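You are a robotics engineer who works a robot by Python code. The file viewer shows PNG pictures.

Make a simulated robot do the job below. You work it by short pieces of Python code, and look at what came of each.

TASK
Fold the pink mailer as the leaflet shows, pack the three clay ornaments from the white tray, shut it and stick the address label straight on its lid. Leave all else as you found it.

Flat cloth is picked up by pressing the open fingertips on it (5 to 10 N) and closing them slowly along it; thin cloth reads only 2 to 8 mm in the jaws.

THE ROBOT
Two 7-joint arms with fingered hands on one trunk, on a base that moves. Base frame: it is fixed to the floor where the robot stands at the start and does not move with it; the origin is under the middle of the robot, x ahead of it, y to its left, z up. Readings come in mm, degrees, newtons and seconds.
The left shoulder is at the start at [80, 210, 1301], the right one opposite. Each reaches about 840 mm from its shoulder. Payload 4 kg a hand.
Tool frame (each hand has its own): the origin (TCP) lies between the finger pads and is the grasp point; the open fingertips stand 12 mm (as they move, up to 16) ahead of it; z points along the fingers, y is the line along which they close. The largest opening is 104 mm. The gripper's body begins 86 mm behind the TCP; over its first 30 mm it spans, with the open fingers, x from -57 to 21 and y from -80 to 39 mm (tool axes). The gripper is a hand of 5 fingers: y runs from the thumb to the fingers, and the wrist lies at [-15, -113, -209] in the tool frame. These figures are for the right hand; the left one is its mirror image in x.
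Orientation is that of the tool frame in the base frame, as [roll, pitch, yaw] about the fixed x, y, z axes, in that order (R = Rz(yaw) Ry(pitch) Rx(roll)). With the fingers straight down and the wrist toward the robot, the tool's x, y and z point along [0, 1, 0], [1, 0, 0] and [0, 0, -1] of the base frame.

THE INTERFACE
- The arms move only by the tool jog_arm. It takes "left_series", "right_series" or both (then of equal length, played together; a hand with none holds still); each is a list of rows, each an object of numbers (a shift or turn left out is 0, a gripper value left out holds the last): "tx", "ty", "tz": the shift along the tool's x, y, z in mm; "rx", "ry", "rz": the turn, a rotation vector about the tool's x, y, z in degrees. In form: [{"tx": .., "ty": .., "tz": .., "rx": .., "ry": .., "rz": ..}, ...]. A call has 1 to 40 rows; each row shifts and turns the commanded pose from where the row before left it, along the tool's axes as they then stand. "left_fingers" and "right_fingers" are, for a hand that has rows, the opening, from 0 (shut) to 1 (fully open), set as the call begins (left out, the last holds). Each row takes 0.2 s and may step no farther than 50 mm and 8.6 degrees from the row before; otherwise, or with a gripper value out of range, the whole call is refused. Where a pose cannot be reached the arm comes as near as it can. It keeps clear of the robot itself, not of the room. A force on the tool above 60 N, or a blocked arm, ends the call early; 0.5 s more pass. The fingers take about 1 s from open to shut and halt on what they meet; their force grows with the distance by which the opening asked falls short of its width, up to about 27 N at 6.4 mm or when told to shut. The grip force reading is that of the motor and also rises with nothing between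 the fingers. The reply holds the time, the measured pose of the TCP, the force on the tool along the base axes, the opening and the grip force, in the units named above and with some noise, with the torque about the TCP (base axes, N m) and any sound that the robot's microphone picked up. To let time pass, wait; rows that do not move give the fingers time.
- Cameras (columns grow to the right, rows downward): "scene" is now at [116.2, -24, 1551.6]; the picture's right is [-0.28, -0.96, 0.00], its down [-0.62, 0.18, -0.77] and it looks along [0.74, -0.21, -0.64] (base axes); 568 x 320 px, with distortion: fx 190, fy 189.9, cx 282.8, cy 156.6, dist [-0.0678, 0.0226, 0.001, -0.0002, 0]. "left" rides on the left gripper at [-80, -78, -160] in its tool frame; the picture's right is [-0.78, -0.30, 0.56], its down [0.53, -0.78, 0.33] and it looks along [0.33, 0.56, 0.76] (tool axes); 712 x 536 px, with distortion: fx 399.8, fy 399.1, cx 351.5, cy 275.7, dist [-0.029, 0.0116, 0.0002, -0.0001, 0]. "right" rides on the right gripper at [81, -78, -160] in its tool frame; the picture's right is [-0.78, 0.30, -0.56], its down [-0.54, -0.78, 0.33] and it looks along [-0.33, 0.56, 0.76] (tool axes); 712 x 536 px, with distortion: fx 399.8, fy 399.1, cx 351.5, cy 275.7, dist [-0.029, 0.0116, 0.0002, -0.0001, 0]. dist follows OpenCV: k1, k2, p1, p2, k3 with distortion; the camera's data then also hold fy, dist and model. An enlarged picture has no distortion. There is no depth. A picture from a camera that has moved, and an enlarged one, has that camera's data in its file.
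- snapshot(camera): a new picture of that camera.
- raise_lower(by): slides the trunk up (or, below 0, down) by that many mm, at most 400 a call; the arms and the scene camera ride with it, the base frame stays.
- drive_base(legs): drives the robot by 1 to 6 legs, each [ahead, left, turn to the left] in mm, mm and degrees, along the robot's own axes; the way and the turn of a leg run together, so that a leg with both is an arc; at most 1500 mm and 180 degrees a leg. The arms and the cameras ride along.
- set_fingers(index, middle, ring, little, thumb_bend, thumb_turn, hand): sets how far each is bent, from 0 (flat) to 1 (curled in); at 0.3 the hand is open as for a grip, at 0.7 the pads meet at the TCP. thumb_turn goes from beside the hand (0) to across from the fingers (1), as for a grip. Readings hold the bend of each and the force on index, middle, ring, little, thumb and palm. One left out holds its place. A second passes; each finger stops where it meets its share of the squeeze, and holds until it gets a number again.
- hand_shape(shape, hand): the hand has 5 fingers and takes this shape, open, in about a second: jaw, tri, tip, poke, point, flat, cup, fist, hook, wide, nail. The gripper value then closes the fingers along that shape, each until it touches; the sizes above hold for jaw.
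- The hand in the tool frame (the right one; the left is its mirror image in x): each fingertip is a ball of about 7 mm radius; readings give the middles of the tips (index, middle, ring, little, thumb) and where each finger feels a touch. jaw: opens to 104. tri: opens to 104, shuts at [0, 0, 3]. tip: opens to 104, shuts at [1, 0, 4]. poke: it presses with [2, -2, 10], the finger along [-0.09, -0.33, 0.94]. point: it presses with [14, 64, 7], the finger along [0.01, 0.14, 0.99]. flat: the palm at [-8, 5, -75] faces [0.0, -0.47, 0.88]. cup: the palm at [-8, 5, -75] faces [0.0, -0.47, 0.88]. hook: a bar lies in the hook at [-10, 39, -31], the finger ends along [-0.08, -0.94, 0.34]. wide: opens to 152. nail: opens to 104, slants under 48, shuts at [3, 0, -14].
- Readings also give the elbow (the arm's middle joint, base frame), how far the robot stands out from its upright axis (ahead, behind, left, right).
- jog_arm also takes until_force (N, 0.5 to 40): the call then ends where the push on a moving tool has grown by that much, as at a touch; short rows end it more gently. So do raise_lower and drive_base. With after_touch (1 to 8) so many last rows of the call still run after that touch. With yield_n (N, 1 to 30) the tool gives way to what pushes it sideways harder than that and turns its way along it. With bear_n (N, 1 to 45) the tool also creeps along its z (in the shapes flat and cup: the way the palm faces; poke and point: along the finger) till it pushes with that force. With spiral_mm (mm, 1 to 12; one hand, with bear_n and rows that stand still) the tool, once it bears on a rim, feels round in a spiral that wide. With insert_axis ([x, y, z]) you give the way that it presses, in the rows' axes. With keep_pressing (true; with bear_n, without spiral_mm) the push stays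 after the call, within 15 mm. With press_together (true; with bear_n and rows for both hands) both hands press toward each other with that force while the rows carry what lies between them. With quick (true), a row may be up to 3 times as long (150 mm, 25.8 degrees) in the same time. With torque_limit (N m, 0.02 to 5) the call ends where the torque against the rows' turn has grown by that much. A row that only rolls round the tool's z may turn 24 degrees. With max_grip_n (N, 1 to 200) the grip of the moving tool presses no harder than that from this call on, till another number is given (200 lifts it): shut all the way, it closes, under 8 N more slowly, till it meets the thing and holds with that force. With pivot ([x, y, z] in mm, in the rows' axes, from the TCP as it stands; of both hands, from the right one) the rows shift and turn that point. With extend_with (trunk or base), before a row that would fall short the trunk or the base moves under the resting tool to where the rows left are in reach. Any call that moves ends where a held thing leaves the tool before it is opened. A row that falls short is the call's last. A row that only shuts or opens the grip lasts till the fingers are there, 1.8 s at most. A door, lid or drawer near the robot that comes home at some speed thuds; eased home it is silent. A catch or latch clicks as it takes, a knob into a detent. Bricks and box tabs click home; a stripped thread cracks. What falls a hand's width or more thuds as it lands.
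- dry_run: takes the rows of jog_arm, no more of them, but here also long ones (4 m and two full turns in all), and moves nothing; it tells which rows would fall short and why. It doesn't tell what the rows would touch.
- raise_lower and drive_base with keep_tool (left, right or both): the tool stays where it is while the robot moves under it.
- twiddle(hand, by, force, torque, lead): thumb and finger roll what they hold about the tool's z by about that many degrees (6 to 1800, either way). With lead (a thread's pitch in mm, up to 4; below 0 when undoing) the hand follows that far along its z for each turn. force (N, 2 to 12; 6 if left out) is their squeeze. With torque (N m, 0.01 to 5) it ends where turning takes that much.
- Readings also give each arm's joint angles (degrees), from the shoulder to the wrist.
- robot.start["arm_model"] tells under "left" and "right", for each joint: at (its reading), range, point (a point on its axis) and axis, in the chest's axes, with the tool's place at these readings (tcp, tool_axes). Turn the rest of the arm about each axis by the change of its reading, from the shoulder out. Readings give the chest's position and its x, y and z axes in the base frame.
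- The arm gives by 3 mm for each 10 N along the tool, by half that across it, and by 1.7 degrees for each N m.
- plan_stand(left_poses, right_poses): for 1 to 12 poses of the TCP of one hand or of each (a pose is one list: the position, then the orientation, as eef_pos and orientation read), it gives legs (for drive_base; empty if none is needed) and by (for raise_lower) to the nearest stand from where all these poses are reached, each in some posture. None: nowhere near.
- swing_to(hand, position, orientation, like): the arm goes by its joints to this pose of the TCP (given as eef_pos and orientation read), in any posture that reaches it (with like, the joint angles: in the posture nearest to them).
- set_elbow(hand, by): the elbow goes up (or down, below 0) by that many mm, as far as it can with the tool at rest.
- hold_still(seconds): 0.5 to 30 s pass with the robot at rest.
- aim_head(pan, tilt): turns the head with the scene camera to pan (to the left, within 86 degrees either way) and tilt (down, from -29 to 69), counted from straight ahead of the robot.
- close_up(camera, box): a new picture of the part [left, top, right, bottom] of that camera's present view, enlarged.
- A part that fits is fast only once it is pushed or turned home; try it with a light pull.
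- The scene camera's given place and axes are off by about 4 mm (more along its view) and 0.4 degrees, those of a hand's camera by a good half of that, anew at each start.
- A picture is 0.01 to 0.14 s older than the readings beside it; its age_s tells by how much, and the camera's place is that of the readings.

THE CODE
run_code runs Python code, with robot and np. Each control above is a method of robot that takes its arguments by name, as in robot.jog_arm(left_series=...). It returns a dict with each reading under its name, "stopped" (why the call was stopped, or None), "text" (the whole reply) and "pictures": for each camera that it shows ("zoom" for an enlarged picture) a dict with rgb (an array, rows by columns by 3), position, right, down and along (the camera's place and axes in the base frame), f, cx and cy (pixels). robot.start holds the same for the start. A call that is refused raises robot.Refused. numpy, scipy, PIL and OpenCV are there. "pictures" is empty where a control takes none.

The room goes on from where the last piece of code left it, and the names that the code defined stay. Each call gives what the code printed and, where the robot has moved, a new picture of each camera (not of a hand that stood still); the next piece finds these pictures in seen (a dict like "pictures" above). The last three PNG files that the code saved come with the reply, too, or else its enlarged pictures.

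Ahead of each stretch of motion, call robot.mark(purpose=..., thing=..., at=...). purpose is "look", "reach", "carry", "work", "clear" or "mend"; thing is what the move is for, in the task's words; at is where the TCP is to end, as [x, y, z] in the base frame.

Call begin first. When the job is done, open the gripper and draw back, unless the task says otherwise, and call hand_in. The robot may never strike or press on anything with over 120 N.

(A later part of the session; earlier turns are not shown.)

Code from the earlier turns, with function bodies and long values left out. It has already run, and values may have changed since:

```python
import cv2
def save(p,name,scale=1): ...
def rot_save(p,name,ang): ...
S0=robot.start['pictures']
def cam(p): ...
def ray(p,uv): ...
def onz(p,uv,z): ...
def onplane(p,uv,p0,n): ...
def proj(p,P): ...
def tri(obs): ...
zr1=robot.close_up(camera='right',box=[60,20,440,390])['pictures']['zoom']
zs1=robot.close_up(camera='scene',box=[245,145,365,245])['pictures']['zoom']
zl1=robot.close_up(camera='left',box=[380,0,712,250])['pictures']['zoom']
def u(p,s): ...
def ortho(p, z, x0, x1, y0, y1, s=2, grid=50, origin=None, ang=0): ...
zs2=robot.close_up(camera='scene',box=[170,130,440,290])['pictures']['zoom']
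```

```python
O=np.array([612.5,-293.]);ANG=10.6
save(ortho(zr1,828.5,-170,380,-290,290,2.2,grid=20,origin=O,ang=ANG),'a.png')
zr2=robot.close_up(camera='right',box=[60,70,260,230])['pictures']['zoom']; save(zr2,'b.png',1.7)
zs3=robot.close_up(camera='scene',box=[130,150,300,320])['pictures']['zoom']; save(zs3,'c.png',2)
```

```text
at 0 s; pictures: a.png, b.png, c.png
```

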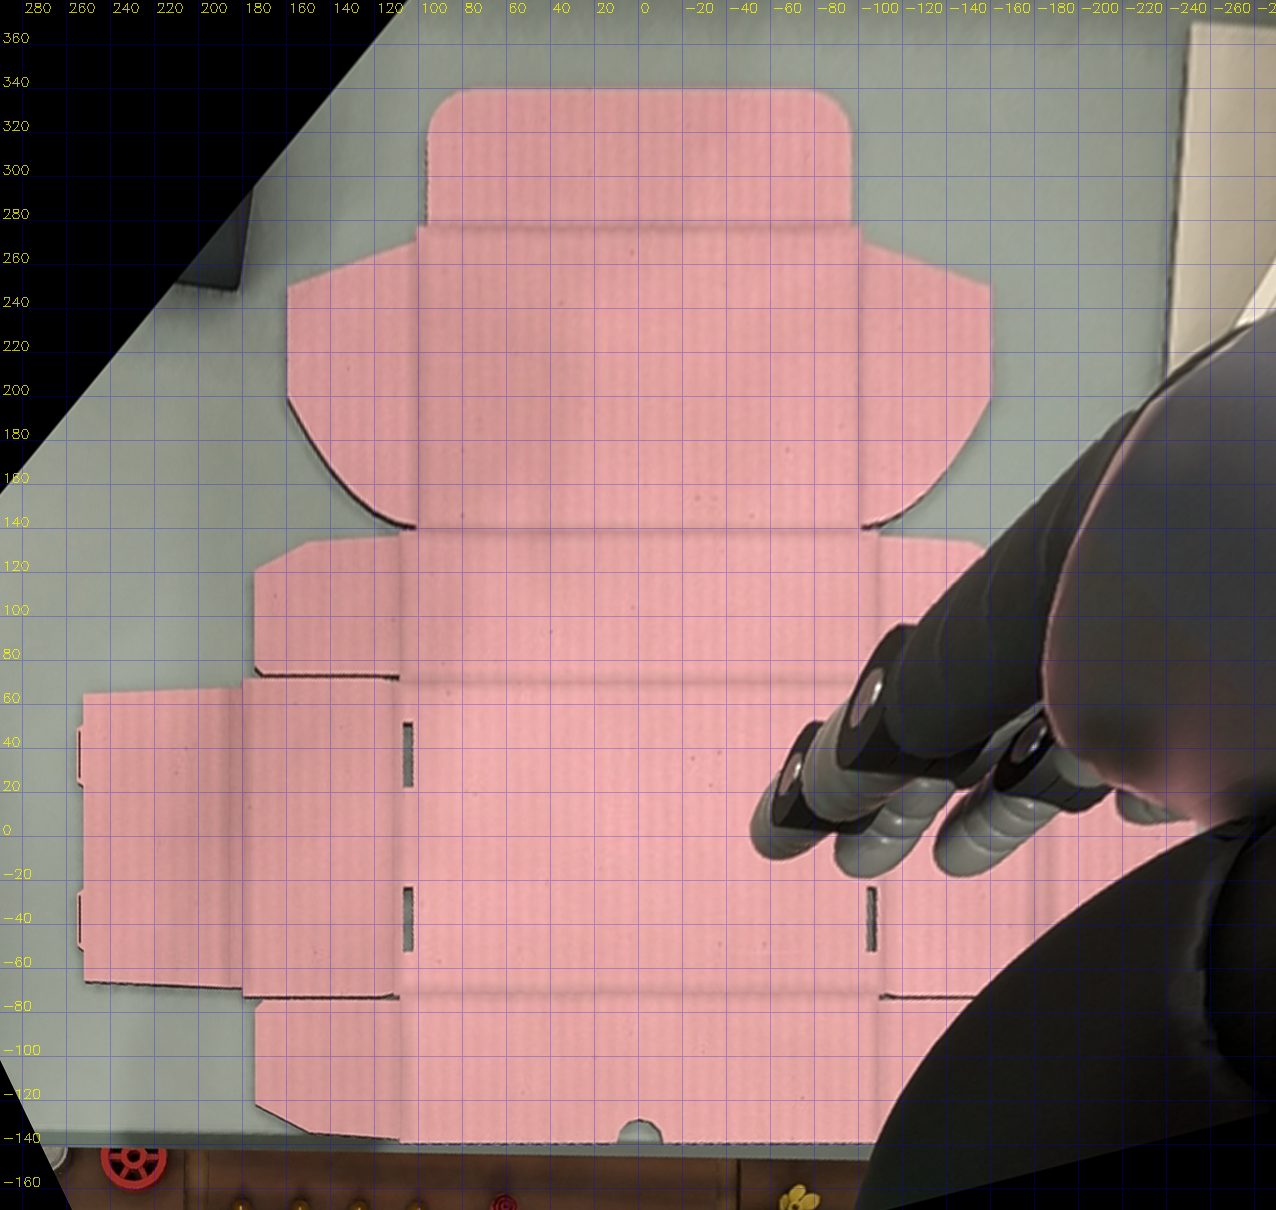

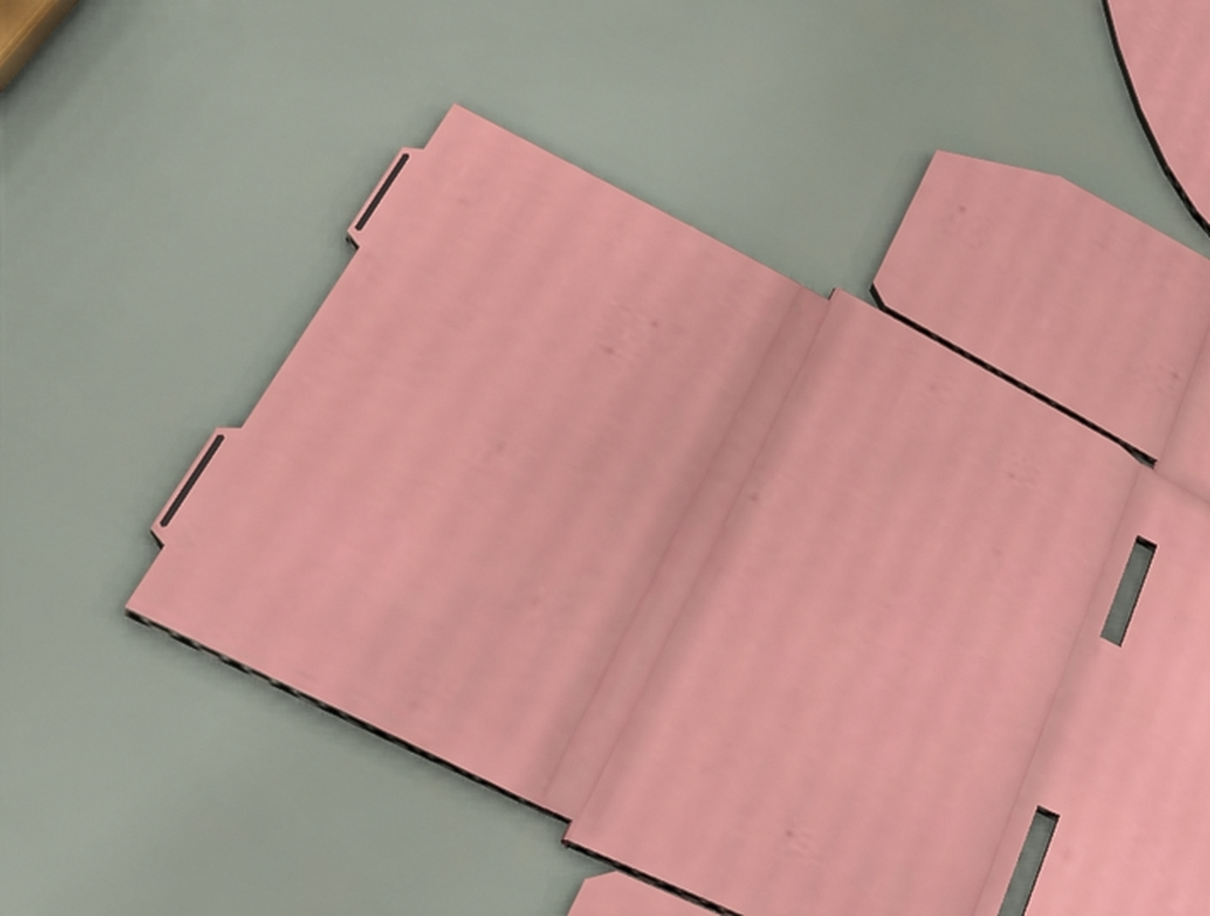

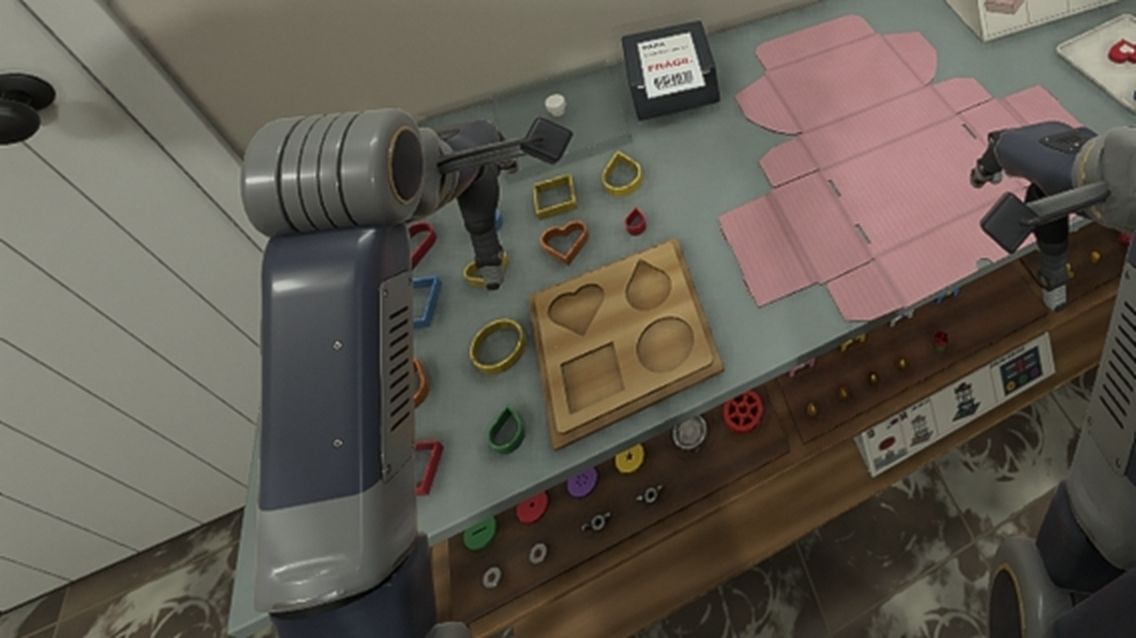

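```python
za=robot.close_up(camera='right',box=[250,410,380,510])['pictures']['zoom']; 
zb=robot.close_up(camera='right',box=[340,195,470,300])['pictures']['zoom']; 
zc=robot.close_up(camera='left',box=[340,420,460,520])['pictures']['zoom']; 
zd=robot.close_up(camera='right',box=[170,280,350,380])['pictures']['zoom']; 
save(np.vstack([np.hstack([za['rgb'],zb['rgb']]),np.hstack([zc['rgb'],zd['rgb']])]),'a.png')
sc=S0['scene']
for uv,z in [((430,222),450),((431,180),827),((436,196),450),((498,256),450),((418,240),0)]: print(uv,onz(sc,uv,z))
ze=robot.close_up(camera='scene',box=[270,150,568,320])['pictures']['zoom']; save(ze,'b.png',2)
```

```text
(430, 222) [  472.6 -1136.6   450. ]
(431, 180) [ 545.5 -973.7  827. ]
(436, 196) [  629.  -1364.6   450. ]
(498, 256) [  190.9 -1332.4   450. ]
(418, 240) [  514.  -1344.5     0. ]
at 0 s; pictures: a.png, b.png
```

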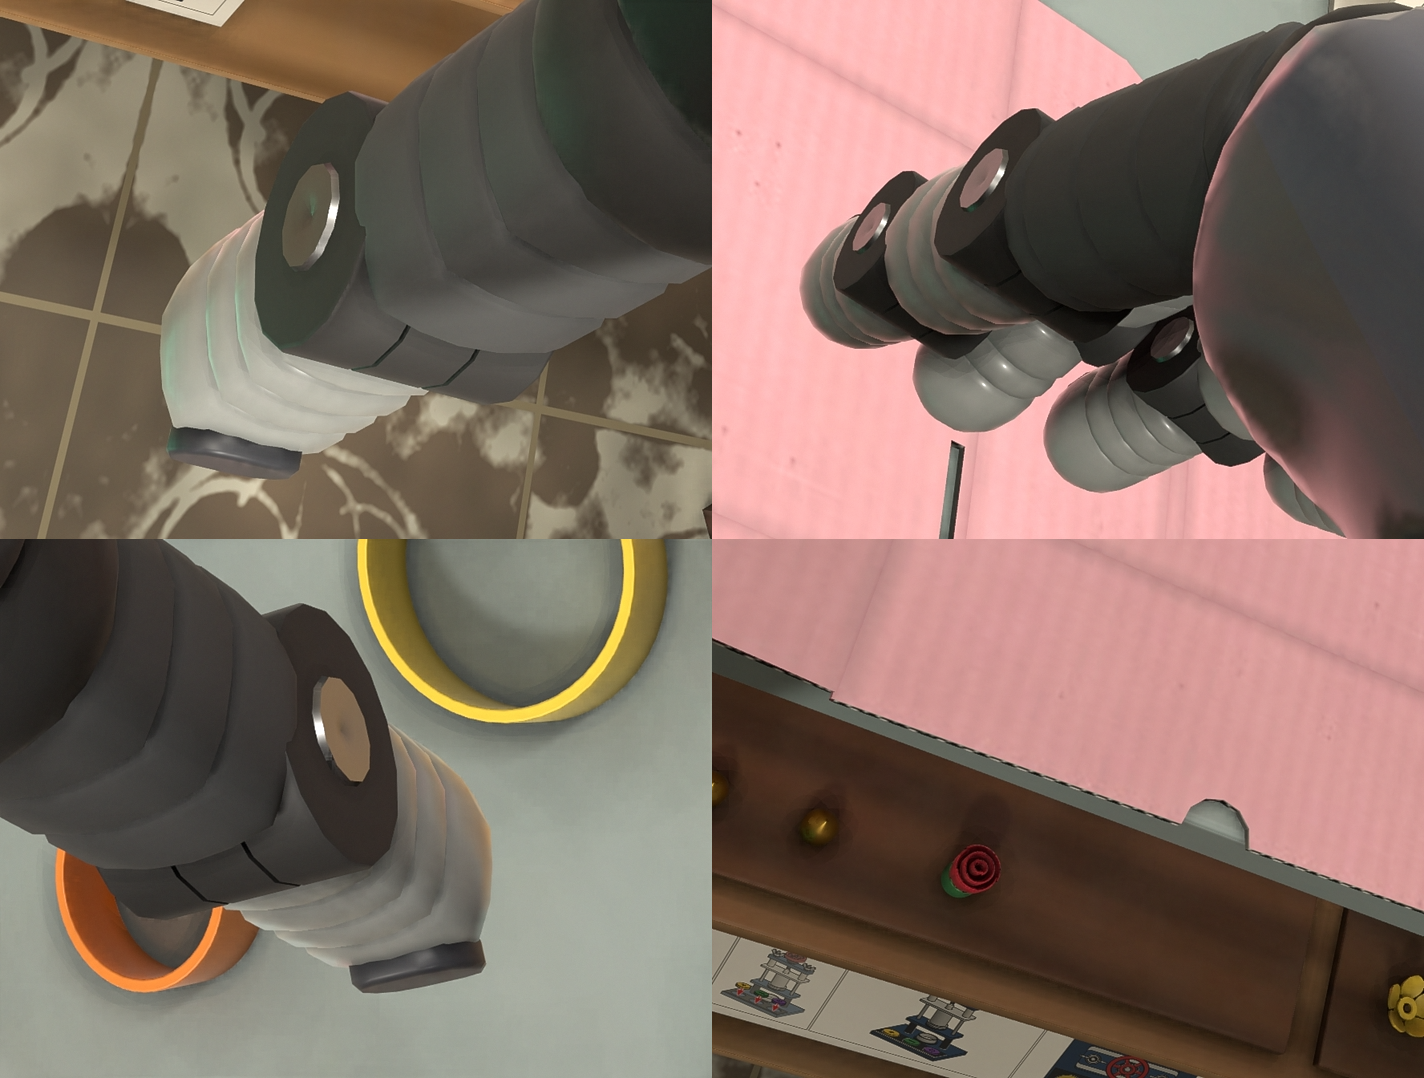

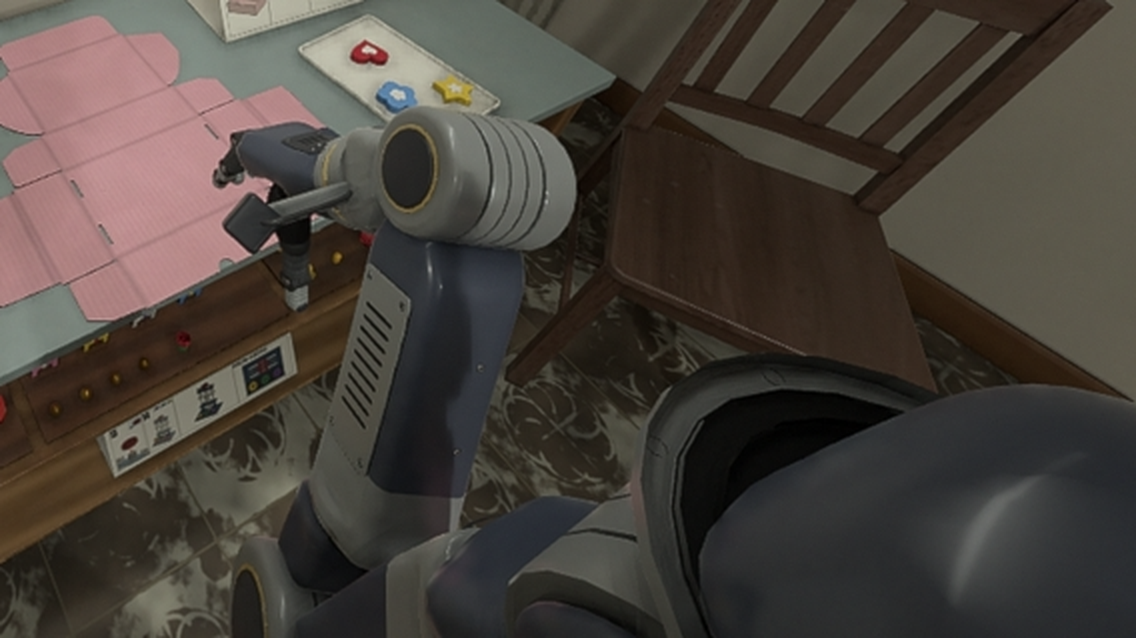

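```python
from scipy.spatial.transform import Rotation as Ro, Slerp
ST=robot.start
def pose(r,h): return np.array(r[h+'_eef_pos'],float),Ro.from_euler('xyz',r[h+'_orientation'],degrees=True).as_matrix()
def toolcam(p,r,h):
    P,R=pose(r,h); q=dict(p); q['position']=R.T@(np.array(p['position'])-P)
    for k in('right','down','along'): q[k]=R.T@np.array(p[k])
    return q
ta=toolcam(za,ST,'right'); tb=toolcam(zb,ST,'right'); t0=toolcam(S0['right'],ST,'right')
print('thumb tip px',proj(ta,[ST['right_fingertips'][4]]),'index',proj(tb,ST['right_fingertips'][:3]))
for x in (9,11):print('IP disc',onplane(ta,(312,215),[x,0,0],[1,0,0]))
for x in (4,5,6):print('nail',onplane(ta,(172,430),[x,0,0],[1,0,0]),onplane(ta,(170,455),[x,0,0],[1,0,0]),onplane(ta,(299,453),[-x,0,0],[1,0,0]),onplane(ta,(296,476),[-x,0,0],[1,0,0]))
print('DIP',onplane(tb,(873-712,225),[15,0,0],[1,0,0]),'PIP',onplane(tb,(985-712,178),[16,0,0],[1,0,0]))
# side view of the hand, projected on the plane x=0 of the tool
def sideview(t,x=0,s=4,yr=(-120,120),zr=(-130,30)):
    Y,Z=np.meshgrid(np.arange(yr[0],yr[1],1/s),np.arange(zr[0],zr[1],1/s))
    uv=proj(t,np.stack([np.full_like(Y,x),Y,Z],-1)).reshape(Y.shape+(2,)).astype(np.float32)
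    im=cv2.remap(t['rgb'].astype(np.uint8),uv[...,0],uv[...,1],cv2.INTER_CUBIC)
    for y in range(yr[0],yr[1],20): cv2.line(im,((y-yr[0])*s,0),((y-yr[0])*s,im.shape[0]),(0,0,255),1);cv2.putText(im,str(y),((y-yr[0])*s+2,12),0,.4,(255,255,0))
    for z in range(zr[0]+10,zr[1],20): cv2.line(im,(0,(z-zr[0])*s),(im.shape[1],(z-zr[0])*s),(0,0,255),1);cv2.putText(im,str(z),(2,(z-zr[0])*s-2),0,.4,(255,255,0))
    return im
save(sideview(t0,3),'a.png')
zh=robot.close_up(camera='scene',box=[160,170,225,235])['pictures']['zoom']
zh2=robot.close_up(camera='scene',box=[315,175,380,240])['pictures']['zoom']
save(np.hstack([zh['rgb'][:,100:470],zh2['rgb'][:,100:470]]),'b.png',1.8)
```

```text
thumb tip px [[252.8 368.3]] index [[146.5 303.1]
 [255.6 383.9]
 [386.9 450.2]]
IP disc [  9.  -51.2 -16.9]
IP disc [ 11.  -51.9 -20.9]
nail [  4.  -64.9   3.3] [  4.  -66.6   2.2] [ -4.  -63.5  -1.8] [ -4.  -65.   -2.5]
nail [  5.  -65.1   1.2] [  5.  -66.7   0. ] [ -5.  -63.4   0.1] [ -5.  -64.9  -0.6]
nail [  6.  -65.3  -1. ] [  6.  -66.9  -2.1] [ -6.  -63.2   2. ] [ -6.  -64.7   1.3]
DIP [ 15.   53.8 -13.8] PIP [ 16.   46.8 -35.7]
at 0 s; pictures: a.png, b.png
```

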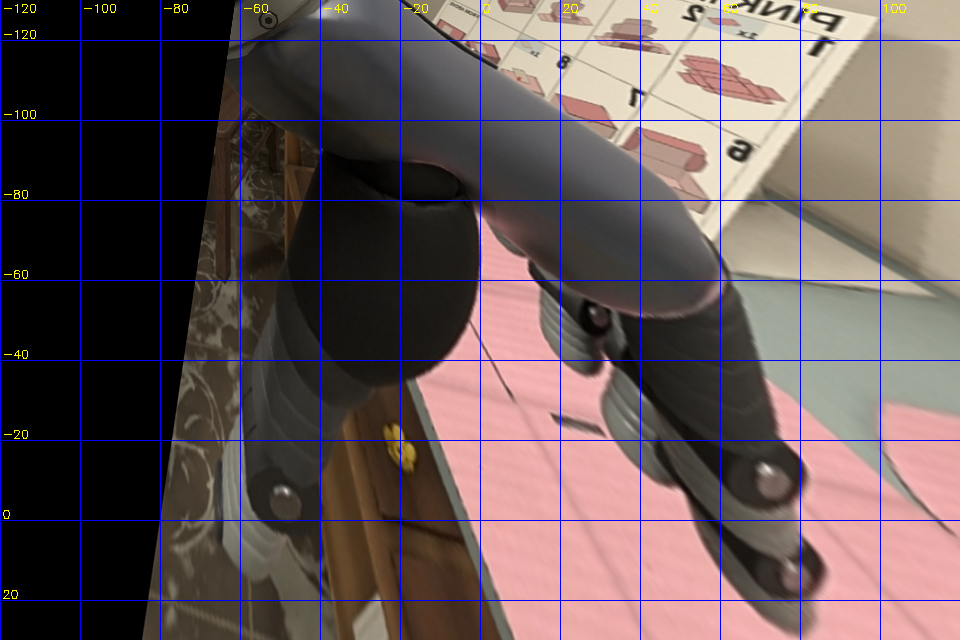

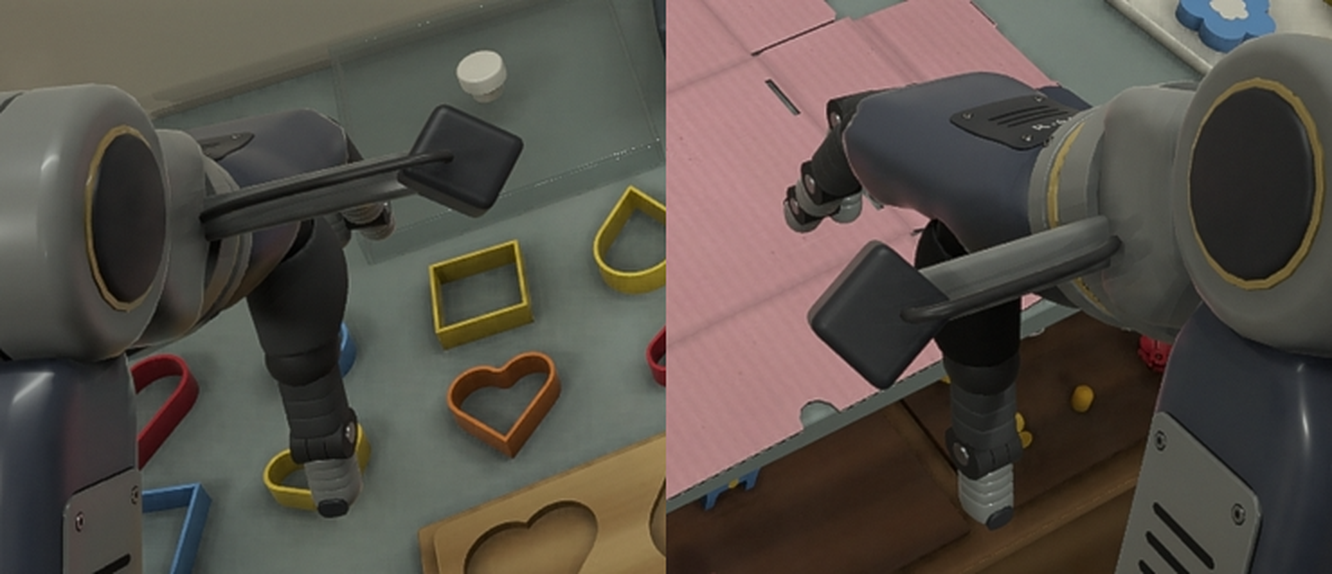

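```python
from scipy.optimize import least_squares
AM=ST['arm_model']; ZT=826.5
def fk(h,q):
    m=AM[h]; T=np.eye(4); pts=[]
    for a,p,qq,q0 in zip(m['axis'],m['point'],q,m['at']):
        a=np.array(a)/np.linalg.norm(a);p=np.array(p)
        pts.append(T[:3,:3]@p+T[:3,3])
        R=Ro.from_rotvec(a*np.radians(qq-q0)).as_matrix();A=np.eye(4);A[:3,:3]=R;A[:3,3]=p-R@p;T=T@A
    return T[:3,:3]@np.array(m['tcp'])+T[:3,3],T[:3,:3]@np.array(m['tool_axes']).T,pts
def ik(h,P,R,q0,chest,Rc):
    Pc=Rc.T@(P-chest);Rt=Rc.T@R; lo,hi=np.array(AM[h]['range']).T; q0=np.clip(q0,lo+2.1,hi-2.1)
    def f(q):
        p,r,_=fk(h,q); return np.r_[p-Pc,200*Ro.from_matrix(Rt.T@r).as_rotvec(),.02*(q-q0)]
    s=least_squares(f,q0,bounds=(lo+2,hi-2),max_nfev=60); return s.x,np.linalg.norm(s.fun[:6]),chest+Rc@fk(h,s.x)[2][3]
def Rz(a): return Ro.from_euler('z',a,degrees=True).as_matrix()
def Ry(a): return Ro.from_euler('y',a,degrees=True).as_matrix()
def Rx(a): return Ro.from_euler('x',a,degrees=True).as_matrix()
RN=np.array([[0,1,0],[1,0,0],[0,0,-1.]])
def ori(yaw=0,phi=90,roll=0):
    # in box frame: heading yaw (to the left), tool z phi degrees below level, roll about the heading
    return Rz(yaw)@Rx(roll)@Ry(-(90-phi))@RN
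# reach test in box frame (after the slide), robot 520 behind the box centre
for dz in (0,-80,-160):
    ch=np.array([-520,0,1300.5+dz-ZT]); print('trunk',dz)
    for n,h,P,R in [('drag0','right',(80,0,10),ori(15,75)),('tilt','right',(-62,0,0),ori(15,75)),('hold','right',(20,0,10),ori(15,60)),
      ('flat','left',(170,170,-30),ori(-70,74)),('flat up','left',(20,170,50),ori(-85,74)),('Lhold','left',(0,60,10),ori(-90,65)),
      ('front0','right',(-130,-20,30),ori(30,45)),('front1','right',(-60,-20,90),ori(30,60)),('side0','right',(-60,-250,-10),ori(50,50)),('side1','right',(0,-120,125),ori(90,50)),('squeeze','right',(0,-108,25),ori(90,90))]:
        q,e,el=ik(h,np.array(P,float),R,np.array(AM[h]['at']),ch,np.eye(3)); print('  ',n,q.round(0),round(e,1),el.round(0))
```

```text
trunk 0
   drag0 [-36.  24.  22.  62. -12. -32.   4.] 0.0 [-363. -142.  193.]
   tilt [-37.  -1.   3.  87. -25. -38.  32.] 0.0 [-465. -226.  175.]
   hold [-44.   5.  18.  73. -43. -16.  45.] 0.1 [-439. -199.  174.]
   flat [   9.   57.   29.    4.   32.  -57. -112.] 50.8 [-202.  240.  297.]
   flat up [  10.   41.   13.   43.   43.  -97. -104.] 0.0 [-263.  238.  235.]
   Lhold [  -1.   38.   18.   34.   49.  -89. -110.] 0.0 [-272.  200.  227.]
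   front0 [-36. -25.   4.  89.   7.  18.  -4.] 0.0 [-558. -293.  209.]
   front1 [-28. -10.   7. 102.  20. -27. -21.] 0.0 [-507. -241.  182.]
   side0 [   6.   19.   56.   53.   55.  -96. -117.] 0.0 [-355. -202.  187.]
   side1 [   1.   43.   39.   43.   46. -113. -107.] 0.0 [-248. -200.  245.]
   squeeze [ -9.  37.  22.  54.  24. -94. -97.] 0.0 [-282. -175.  223.]
trunk -80
   drag0 [-35.  25.  18.  75. -10. -47.   3.] 0.0 [-355. -141.  115.]
   tilt [-38.   1.   4. 101. -19. -52.  24.] 0.0 [-457. -219.   94.]
   hold [-39.   5.  12.  89. -24. -29.  25.] 0.0 [-438. -201.   94.]
   flat [  10.   64.   27.    4.   31.  -66. -105.] 25.1 [-183.  249.  247.]
   flat up [  10.   42.   11.   56.   46. -106.  -92.] 0.0 [-257.  239.  159.]
   Lhold [ -2.  36.  14.  53.  53. -97. -96.] 0.0 [-281.  200.  141.]
   front0 [-34. -29.   4. 106.  12.   4. -10.] 0.0 [-576. -300.  140.]
   front1 [-29.  -6.   9. 115.  14. -43. -13.] 0.0 [-488. -231.   98.]
   side0 [-88. -21. 107.  72. 100. -73. -97.] 0.1 [-466. -312.  112.]
   side1 [   7.   42.   18.   56.   67. -113.  -88.] 0.0 [-257. -226.  158.]
   squeeze [ -10.   39.   20.   65.   25. -105.  -89.] 0.0 [-270. -174.  151.]
trunk -160
   drag0 [-34.  31.  16.  84. -10. -61.   1.] 0.0 [-333. -129.   47.]
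   tilt [-40.   7.   7. 111. -16. -68.  17.] 0.0 [-430. -197.   14.]
   hold [-39.  10.  12. 100. -17. -44.  15.] 0.0 [-421. -187.   15.]
   flat [ 11.  71.  26.   4.  30. -74. -98.] 6.5 [-168.  255.  202.]
   flat up [  11.   47.    9.   63.   50. -113.  -81.] 0.0 [-238.  246.   97.]
   Lhold [  -2.   39.   13.   64.   56. -104.  -83.] 0.0 [-270.  200.   69.]
   front0 [-26. -29.  -1. 122.  16. -12. -16.] 0.0 [-587. -281.   60.]
   front1 [-32.   5.  13. 124.  11. -62. -11.] 0.0 [-441. -204.   14.]
   side0 [  -1.   17.   54.   86.   65. -104.  -86.] 0.0 [-367. -192.   24.]
   side1 [  11.   46.   10.   64.   76. -113.  -74.] 0.0 [-243. -244.   92.]
   squeeze [  -3.   45.    8.   71.   35. -113.  -78.] 0.0 [-246. -196.   87.]
at 0 s; pictures: none, as the robot has not moved
```

```python
TH_OPEN=np.array([0,-59,2.]);TH_SHUT=np.array([0,-8,3.]);FLAT=np.array([-10,106,-20.])
def at(pt,R,off): return np.array(pt,float)-R@np.array(off,float)
tests=[('drag0','right',(130,0,7),ori(15,88),FLAT),('hold','right',(35,0,7),ori(15,88),FLAT),('hold80','right',(35,0,7),ori(15,80),FLAT),
 ('wing0','left',(235,175,7),ori(-60,42),TH_SHUT),('wing1','left',(235,115,10),ori(-60,42),TH_SHUT),('wing2','left',(190,112,120),ori(-70,32),TH_OPEN),('wing3','left',(-13,112,142),ori(-85,30),TH_OPEN),
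 ('Lhold','left',(0,55,10),ori(-75,70),(0,0,0)),('front0','right',(-125,-30,-8),ori(35,40),TH_OPEN),('front1','right',(-50,-30,55),ori(35,60),TH_OPEN),
 ('side0','right',(-58,-240,-8),ori(50,42),TH_OPEN),('side1','right',(0,-120,125),ori(80,40),TH_OPEN),('side2','right',(0,-60,80),ori(80,60),TH_OPEN),('squeeze','right',(0,-108,25),ori(90,90),(0,0,0))]
for dz in (-40,-100):
    ch=np.array([-442,0,1300.5+dz-ZT]); print('trunk',dz)
    for n,h,P,R,off in tests:
        q,e,el=ik(h,at(P,R,off),R,np.array(AM[h]['at']),ch,np.eye(3)); print('  ',n,q.round(0),round(e,1),el.round(0))
```

```text
trunk -40
   drag0 [-37.   7.  11.  89. -10. -58.  14.] 0.0 [-352. -195.  134.]
   hold [-36.  -8.  -2. 104. -17. -60.  27.] 0.0 [-415. -248.  140.]
   hold80 [-32. -13.  -7. 101. -26. -46.  35.] 0.0 [-437. -259.  147.]
   wing0 [  16.   54.   45.    4.   48.  -73. -124.] 27.5 [-136.  262.  246.]
   wing1 [  10.   53.   47.    4.   50.  -70. -124.] 17.9 [-133.  236.  244.]
   wing2 [   0.   51.   40.   32.   64.  -92. -102.] 0.0 [-141.  198.  234.]
   wing3 [  -2.   19.   26.   80.   91. -108.  -80.] 0.0 [-285.  199.  145.]
   Lhold [  0.  10.   4.  82.  55. -82. -82.] 0.0 [-330.  209.  136.]
   front0 [-39. -33.   3.  98.   5.  22.  -3.] 0.0 [-504. -322.  193.]
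   front1 [-28. -12.   5. 110.  21. -34. -21.] 0.0 [-436. -246.  144.]
   side0 [   3.   -2.   40.   80.   86.  -92. -102.] 0.0 [-389. -196.  135.]
   side1 [ -19.   23.   49.   84.   73. -111.  -82.] 0.0 [-269. -161.  154.]
   side2 [-25.  19.  32.  88.  57. -94. -77.] 0.0 [-295. -166.  145.]
   squeeze [ -14.   23.   22.   81.   30. -105.  -89.] 0.0 [-271. -179.  150.]
trunk -100
   drag0 [-38.  11.  11.  98.  -9. -70.  11.] 0.0 [-338. -185.   76.]
   hold [-38.  -5.  -0. 113. -15. -72.  24.] 0.0 [-400. -238.   77.]
   hold80 [-36. -11.  -5. 111. -22. -58.  30.] 0.0 [-428. -257.   84.]
   wing0 [  17.   58.   44.    4.   48.  -78. -118.] 6.3 [-123.  270.  206.]
   wing1 [   8.   55.   43.   12.   53.  -76. -115.] 0.1 [-128.  228.  190.]
   wing2 [ -2.  51.  37.  44.  67. -93. -91.] 0.0 [-141.  189.  175.]
   wing3 [  -3.   23.   27.   88.   93. -108.  -69.] 0.0 [-266.  197.   90.]
   Lhold [  0.  13.   4.  91.  55. -89. -73.] 0.0 [-318.  209.   77.]
   front0 [-39. -36.   3. 111.   9.  12.  -7.] 0.0 [-515. -331.  144.]
   front1 [-30.  -7.   7. 119.  16. -47. -15.] 0.0 [-415. -236.   79.]
   side0 [  3.  -3.  39.  91.  87. -92. -91.] 0.0 [-393. -196.   75.]
   side1 [ -17.   28.   47.   91.   74. -113.  -70.] 0.0 [-247. -158.  103.]
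   side2 [ -24.   24.   32.   94.   55. -101.  -68.] 0.0 [-271. -156.   94.]
   squeeze [ -11.   27.   17.   88.   32. -113.  -81.] 0.0 [-250. -182.   98.]
at 0 s; pictures: none, as the robot has not moved
```

```python
robot.mark(purpose='reach',thing='pink mailer',at=[505,-580,960])
r=robot.drive_base(legs=[[48,-392,10.6]]); print(r['stopped'],r['robot x, y, heading'])
r=robot.raise_lower(by=-85)
r=robot.aim_head(pan=0,tilt=55); print(r['text'])
LAST=r
```

```text
None [85.2, -387.5, 10.3]
t: 5.5
left_eef_pos: [581.3, -138.3, 948.1]
left_orientation: [-179.9, -0.1, 100.3]
left_wrist_force: [0.1, -0.2, 0.1]
left_ft_torque: [-0.02, 0.01, 0.0]
left_width: 103.5
left_finger_force: 0.1
left_shape: jaw
left_bend: [0.3, 0.3, 0.3, 0.3, 0.3, 0.97]
left_finger forces: [0.0, 0.0, 0.0, 0.1, 0.1, 0.1]
left_fingertips: [[-6.6, 58.0, 2.1], [11.3, 58.6, 4.4], [27.1, 60.4, 0.4], [43.3, 57.0, -19.1], [0.4, -58.8, 2.0]]
left_joint angles: [-4.1, 29.7, -2.9, 102.0, -2.8, -94.8, 5.9]
left_elbow: [255.1, -152.3, 947.4]
right_eef_pos: [503.9, -579.7, 974.9]
right_orientation: [-179.9, 0.0, 100.4]
right_wrist_force: [-0.1, 0.4, 0.5]
right_ft_torque: [0.04, -0.02, 0.01]
right_width: 103.7
right_finger_force: 0.1
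right_shape: jaw
right_bend: [0.3, 0.3, 0.3, 0.3, 0.3, 0.97]
right_finger forces: [0.1, 0.0, 0.0, 0.0, 0.1, 0.1]
right_fingertips: [[5.9, 58.3, 2.8], [-11.1, 59.4, 4.4], [-27.5, 59.0, -0.2], [-42.8, 56.8, -17.7], [0.0, -59.2, 2.1]]
right_joint angles: [-9.3, 16.4, 32.2, 133.6, 6.4, -113.4, -20.1]
right_elbow: [258.8, -549.1, 924.8]
trunk travel left (down, up): [-591.0, 249.0]
robot x, y, heading: [85.2, -387.8, 10.3]
stands out: [612.0, 270.0, 279.0, 326.0]
chest position: [87.4, -388.4, 1216.7]
chest axes: [[0.9836, 0.1806, -0.0021], [-0.1806, 0.9836, 0.0002], [0.0021, 0.0002, 1.0]]
head pan, tilt: [0.0, 55.0]
at 5 s; pictures: scene, right, left
```

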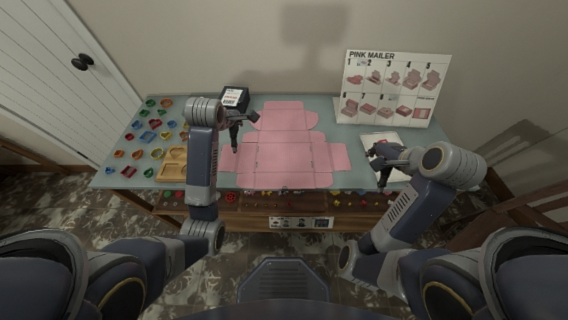

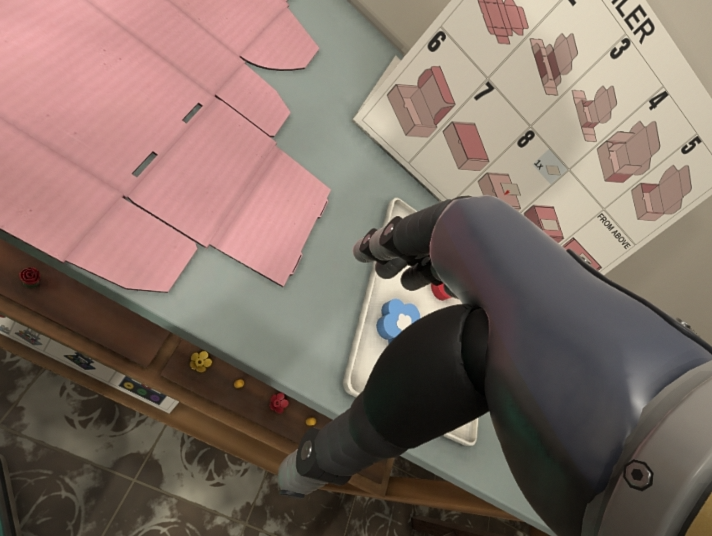

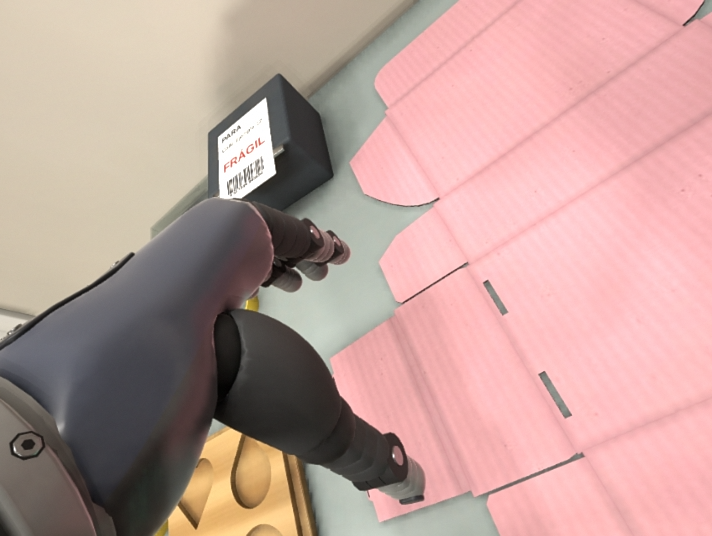

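```python
BX={'o':np.array([612.0,-293.0,ZT]),'ang':10.6}
def B2W(p): return BX['o']+np.asarray(p,float)@Rz(BX['ang']).T
def W2B(p): return (np.asarray(p,float)-BX['o'])@Rz(BX['ang'])
def rot_about(p0,ax,a):
    R=Ro.from_rotvec(np.array(ax,float)*np.radians(a)).as_matrix();T=np.eye(4);T[:3,:3]=R;T[:3,3]=np.array(p0)-R@np.array(p0);return T
A0=dict(f=0,b=0,lid=0,tuck=0,fl=0,fr=0,bl=0,br=0,wl=0,wr=0,sl=0,sr=0,s1l=0,s1r=0,s2l=0,s2r=0)
HW=1.5
def panels(A):
    A={**A0,**A};I=np.eye(4);out={}
    def add(n,T,pts): out[n]=(np.c_[np.array(pts,float),np.full(len(pts),HW),np.ones(len(pts))]@T.T)[:,:3]
    add('base',I,[(-70.5,-111),(-70.5,111),(70.5,111),(70.5,-111)])
    Tf=rot_about([-70.5,0,HW],[0,1,0],A['f']);Tb=rot_about([70.5,0,HW],[0,-1,0],A['b'])
    add('f',Tf,[(-70.5,-108.5),(-70.5,108.5),(-139,108.5),(-139,-108.5)]);add('b',Tb,[(70.5,-108.5),(70.5,108.5),(139,108.5),(139,-108.5)])
    Tl=Tb@rot_about([139,0,HW],[0,-1,0],A['lid']);add('lid',Tl,[(139,-100.5),(139,100.5),(277,100.5),(277,-100.5)])
    add('tuck',Tl@rot_about([277,0,HW],[0,-1,0],A['tuck']),[(277,-96),(277,96),(320,96),(334,90),(340,76),(340,-76),(334,-90),(320,-96)])
    for s,k in((1,'l'),(-1,'r')):
        m=lambda L:[(a,s*b) for a,b in L]
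        ear=[(73.5,108.5),(73.5,171),(77,174.5),(121.5,174.5),(134,150),(137,108.5)]
        add('b'+k,Tb@rot_about([0,s*108.5,HW],[s,0,0],A['b'+k]),m(ear));add('f'+k,Tf@rot_about([0,s*108.5,HW],[s,0,0],A['f'+k]),m([(-a,b) for a,b in ear]))
        add('w'+k,Tl@rot_about([0,s*100.5,HW],[s,0,0],A['w'+k]),m([(141,100.5),(144,113),(155,129),(173,144),(199,160),(250.5,160),(271,100.5)]))
        Ts=rot_about([0,s*111,HW],[s,0,0],A['s'+k]);add('s'+k,Ts,m([(-72,111),(-72,179.5),(72,179.5),(72,111)]))
        T1=Ts@rot_about([0,s*179.5,HW],[s,0,0],A['s1'+k]);add('s1'+k,T1,m([(-68.5,179.5),(-68.5,185.5),(68.5,185.5),(68.5,179.5)]))
        T2=T1@rot_about([0,s*185.5,HW],[s,0,0],A['s2'+k]);add('s2'+k,T2,m([(-68,185.5),(-65.5,252),(-51,252),(-50,255.5),(-25,255.5),(-24,252),(24,252),(25,255.5),(50,255.5),(51,252),(65.5,252),(68,185.5)]))
        for e in(1,-1): add('slot%s%d'%(k,e),I,m([(e*23,102.5),(e*23,107),(e*52,107),(e*52,102.5)]))
    return out
def overlay(p,A={},only=None,s=1,extra=None):
    im=np.ascontiguousarray(cv2.resize(p['rgb'].astype(np.uint8),None,fx=s,fy=s,interpolation=cv2.INTER_CUBIC));Rm,c,_,_=cam(p)
    L=[(n,P) for n,P in panels(A).items() if only is None or n in only]+[('x',np.array(e,float)) for e in (extra or [])]
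    for n,P in L:
        P=np.vstack([np.linspace(P[i],P[(i+1)%len(P)],8) for i in range(len(P))]);W=B2W(P);Q=(W-c)@Rm.T
        ok=(Q[:,2]>20)&(np.hypot(Q[:,0],Q[:,1])<1.8*Q[:,2]);uv=((proj(p,W)+.5)*s-.5)
        for i in range(len(uv)-1):
            if ok[i] and ok[i+1]: cv2.line(im,tuple((uv[i]*16).astype(int).tolist()),tuple((uv[i+1]*16).astype(int).tolist()),(0,255,0) if n!='x' else (0,255,255),1,cv2.LINE_AA,4)
    return im
def zoom(c,box): return robot.close_up(camera=c,box=box)['pictures']['zoom']
zs=zoom('scene',[205,95,365,195])
save(overlay(zs,s=2),'a.png')
save(np.hstack([overlay(seen['left']),overlay(seen['right'])]),'b.png')
```

```text
at 5 s; pictures: a.png, b.png
```

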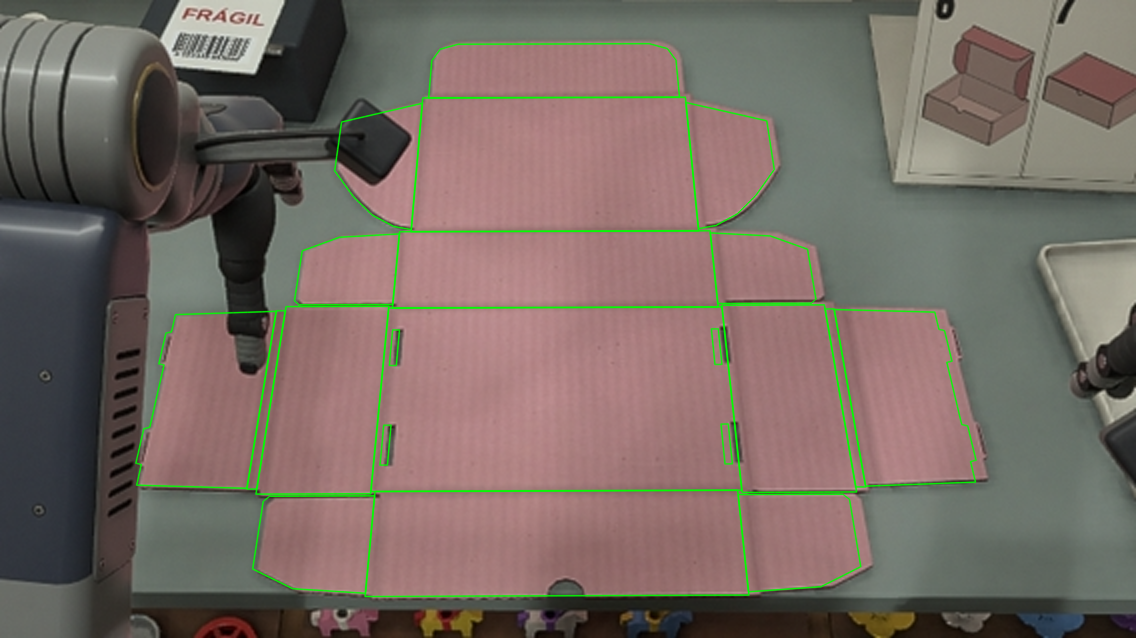

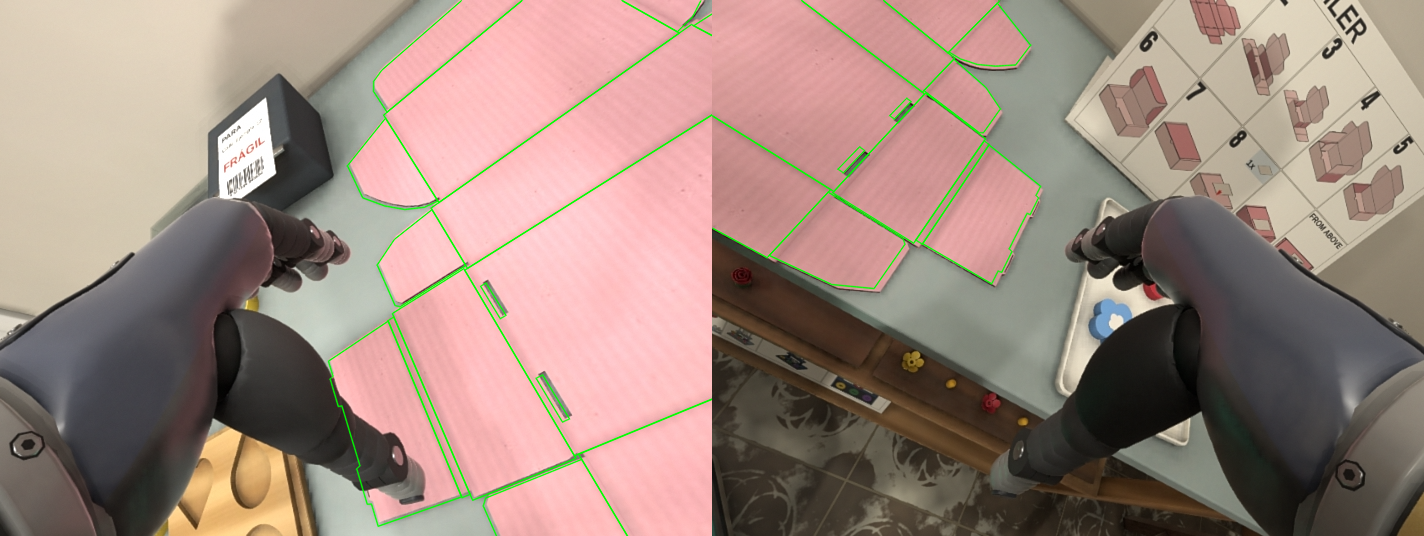

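```python
BX['o']=B2W([0,-3,0]); O0=BX['o'].copy()
CMD={h:pose(LAST,h) for h in('left','right')}
def sync(*hs):
    for h in hs or('left','right'): CMD[h]=pose(LAST,h)
def tips(h,r=None):
    r=r or LAST;P,R=pose(r,h);return W2B(P+np.array(r[h+'_fingertips'])@R.T)
def rep(*hs):
    r=LAST;print('t',r['t'],'stopped',r['stopped'],[l for l in r['text'].split('\n') if not l.startswith(('left_','right_','t:','trunk','robot x','stands','chest','head'))])
    for h in hs or('left','right'):
        P,R=pose(r,h);print(' ',h,'tcp',W2B(P),'err',W2B(P)-W2B(CMD[h][0]),round(np.degrees(Ro.from_matrix(R.T@CMD[h][1]).magnitude()),1),'F',np.array(r[h+'_wrist_force'])@Rz(BX['ang']),'w',r[h+'_width'],'ff',r[h+'_finger forces'],'q',np.round(r[h+'_joint angles']).astype(int).tolist())
        t=tips(h);print('    idx',t[0],'mid',t[1],'thumb',t[4])
def cur(h,off=(0,0,0)):
    P,R=CMD[h];return W2B(P+R@np.array(off,float)),Rz(BX['ang']).T@R
def dense(h,wps,off,smooth):
    W=[cur(h,off)]+[(np.array(p,float),R) for p,R in wps];Ps=[W[0][0]];Rs=[W[0][1]]
    for (p0,R0),(p1,R1) in zip(W,W[1:]):
        rv=Ro.from_matrix(R0.T@R1).as_rotvec();n=max(1,int(np.ceil(max(np.linalg.norm(p1-p0),np.linalg.norm(rv)*150))))
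        for s in np.arange(1,n+1)/n: Ps.append(p0+s*(p1-p0));Rs.append(R0@Ro.from_rotvec(rv*s).as_matrix())
    Ps=np.array(Ps);Rs=np.array(Rs)
    if smooth:
        N=len(Ps);P2=Ps.copy();R2=Rs.copy()
        for i in range(N):
            k=min(smooth,i,N-1-i);P2[i]=Ps[i-k:i+k+1].mean(0);U,_,V=np.linalg.svd(Rs[i-k:i+k+1].mean(0));R2[i]=U@V
        Ps,Rs=P2,R2
    return Ps-Rs@np.array(off,float),Rs
def cost(Ps,Rs,v,w):
    d=np.linalg.norm(np.diff(Ps,axis=0),axis=1)/v;a=np.degrees(Ro.from_matrix(np.einsum('nji,njk->nik',Rs[:-1],Rs[1:])).magnitude())/w
    return np.r_[0,np.cumsum(np.maximum(d,a)+1e-9)]
def make(left=None,right=None,off=None,v=40,w=7.5,smooth=20,n=None,ease=True,hold=0):
    off=off or {};D={}
    for h,wps in(('left',left),('right',right)):
        if wps is not None:
            Ps,Rs=dense(h,wps,off.get(h,(0,0,0)),smooth);D[h]=(Ps,Rs,cost(Ps,Rs,v,w))
    C=max(d[2][-1] for d in D.values())
    N=n or max(1,int(np.ceil(C+(1.2 if ease else 0))))
    st=np.ones(N)
    if ease and N>=4: st[0]=.55;st[-1]=.4;st[-2]=.85
    s=np.cumsum(st)/st.sum();out={}
    for h,(Ps,Rs,c) in D.items():
        x=s*c[-1];P=np.stack([np.interp(x,c,Ps[:,k]) for k in range(3)],1);R=Slerp(c,Ro.from_matrix(Rs))(np.clip(x,0,c[-1])).as_matrix()
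        L=[(B2W(p),Rz(BX['ang'])@q) for p,q in zip(P,R)];out[h]=L+[L[-1]]*hold
    return out
def torows(h,L):
    P,R=CMD[h];rows=[]
    for p,q in L:
        t=R.T@(p-P);rv=np.degrees(Ro.from_matrix(R.T@q).as_rotvec());rows.append(dict(zip(('tx','ty','tz','rx','ry','rz'),[round(float(x),3) for x in np.r_[t,rv]])));P,R=p,q
    return rows
def dry(M):
    r=robot.dry_run(**{h+'_series':torows(h,L) for h,L in M.items()});print('DRY',{h:len(L) for h,L in M.items()},r['text'][:700]);return r
def run(M,**kw):
    global LAST
    LAST=robot.jog_arm(**{h+'_series':torows(h,L) for h,L in M.items()},**kw)
    for h,L in M.items():
        CMD[h]=L[-1]
        if LAST['stopped'] or 'bear_n' in kw or 'yield_n' in kw: sync(h)
    rep(*M.keys());return LAST
def do(f,**kw):
    global LAST
    LAST=getattr(robot,f)(**kw);return LAST
def mark(purpose,thing,M=None,h=None,at=None):
    if at is None: at=M[h or list(M)[0]][-1][0]
    robot.mark(purpose=purpose,thing=thing,at=[round(float(x),1) for x in at])
robot.mark(purpose='reach',thing='pink mailer',at=B2W([-70,-10,20]).round().tolist())
do('hand_shape',shape='flat',hand='right');print(LAST['right_fingertips'],LAST['right_bend'])
FL=np.array(LAST['right_fingertips'][1])
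M=make(right=[((30,-20,75),ori(10,86)),((35,-6,28),ori(10,86))],off={'right':FL});dry(M)
```

```text
[[12.4, 92.1, -20.9], [-11.0, 100.8, -14.5], [-32.7, 91.3, -16.7], [-55.0, 73.5, -32.8], [47.4, 53.2, -44.2]] [0.01, 0.04, 0.06, 0.02, 0.33, 0.06]
DRY {'right': 10} every row is in reach
right fingertips at the last pose, as now bent (base frame): [[632.0, -276.0, 861.0], [648.0, -294.0, 855.0], [646.0, -317.0, 856.0], [637.0, -344.0, 871.0], [581.0, -258.0, 882.0]]
at 6 s; pictures: scene, right
```

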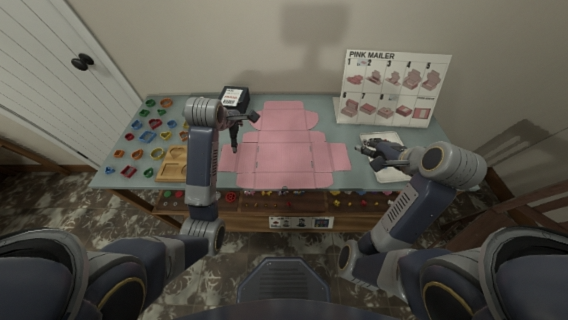

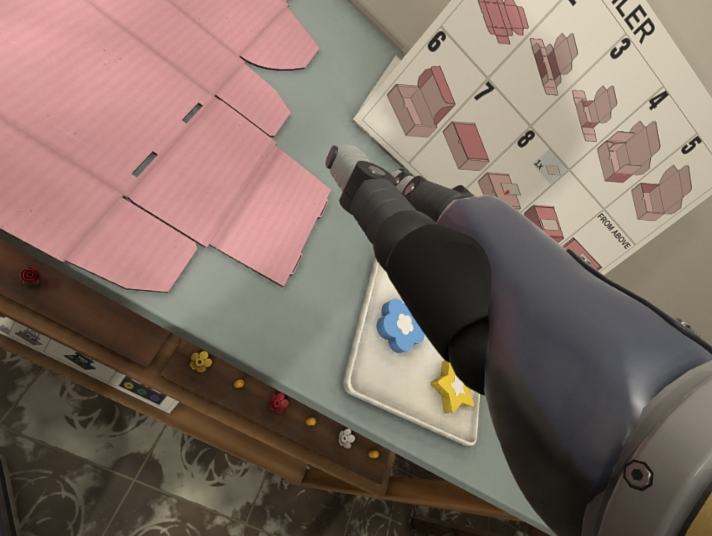

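```python
FL=(np.array(LAST['right_fingertips'][1])+np.array(LAST['right_fingertips'][2]))/2
RH=ori(8,77)
M=make(right=[((20,-25,70),RH),((30,0,22),RH)],off={'right':FL});mark('reach','pink mailer',M);run(M)
M=make(right=[((30,0,2),RH)],off={'right':FL},v=2.5,ease=False);run(M,until_force=3)
print(tips('right'),LAST['right_bend'])
```

```text
t 9.3 stopped None ["right joints allow a turn about the tool's z of: [160.0, -220.0]"]
  right tcp [-61.5   8.5 -15.1] err [ 0.7 -0.6 -0.3] 0.4 F [ 0.6  0.6 -0.3] w 0.0 ff [0.1, 0.0, 0.0, 0.0, 0.0, 0.1] q [-40, 5, 4, 96, -25, -57, 33]
    idx [22.5 32.  26.3] mid [38.4 11.3 26.4] thumb [-23.9  54.9  43.6]
t 12.3 stopped None ["right joints allow a turn about the tool's z of: [160.0, -210.0]"]
  right tcp [-62.9   8.9 -35. ] err [-0.7 -0.2 -0.2] 0.4 F [-0.6 -0.2 -0.2] w 0.0 ff [0.1, 0.0, 0.0, 0.0, 0.0, 0.0] q [-40, 4, 4, 93, -26, -53, 35]
    idx [21.4 32.2  6.2] mid [37.  11.6  6.5] thumb [-25.3  55.3  23.7]
[[ 21.4  32.2   6.2]
 [ 37.   11.6   6.5]
 [ 31.7  -9.   10.2]
 [  7.9 -35.4  14.5]
 [-25.3  55.3  23.7]] [0.01, 0.0, 0.0, 0.03, 0.71, 0.0]
at 12 s; pictures: scene, right
```

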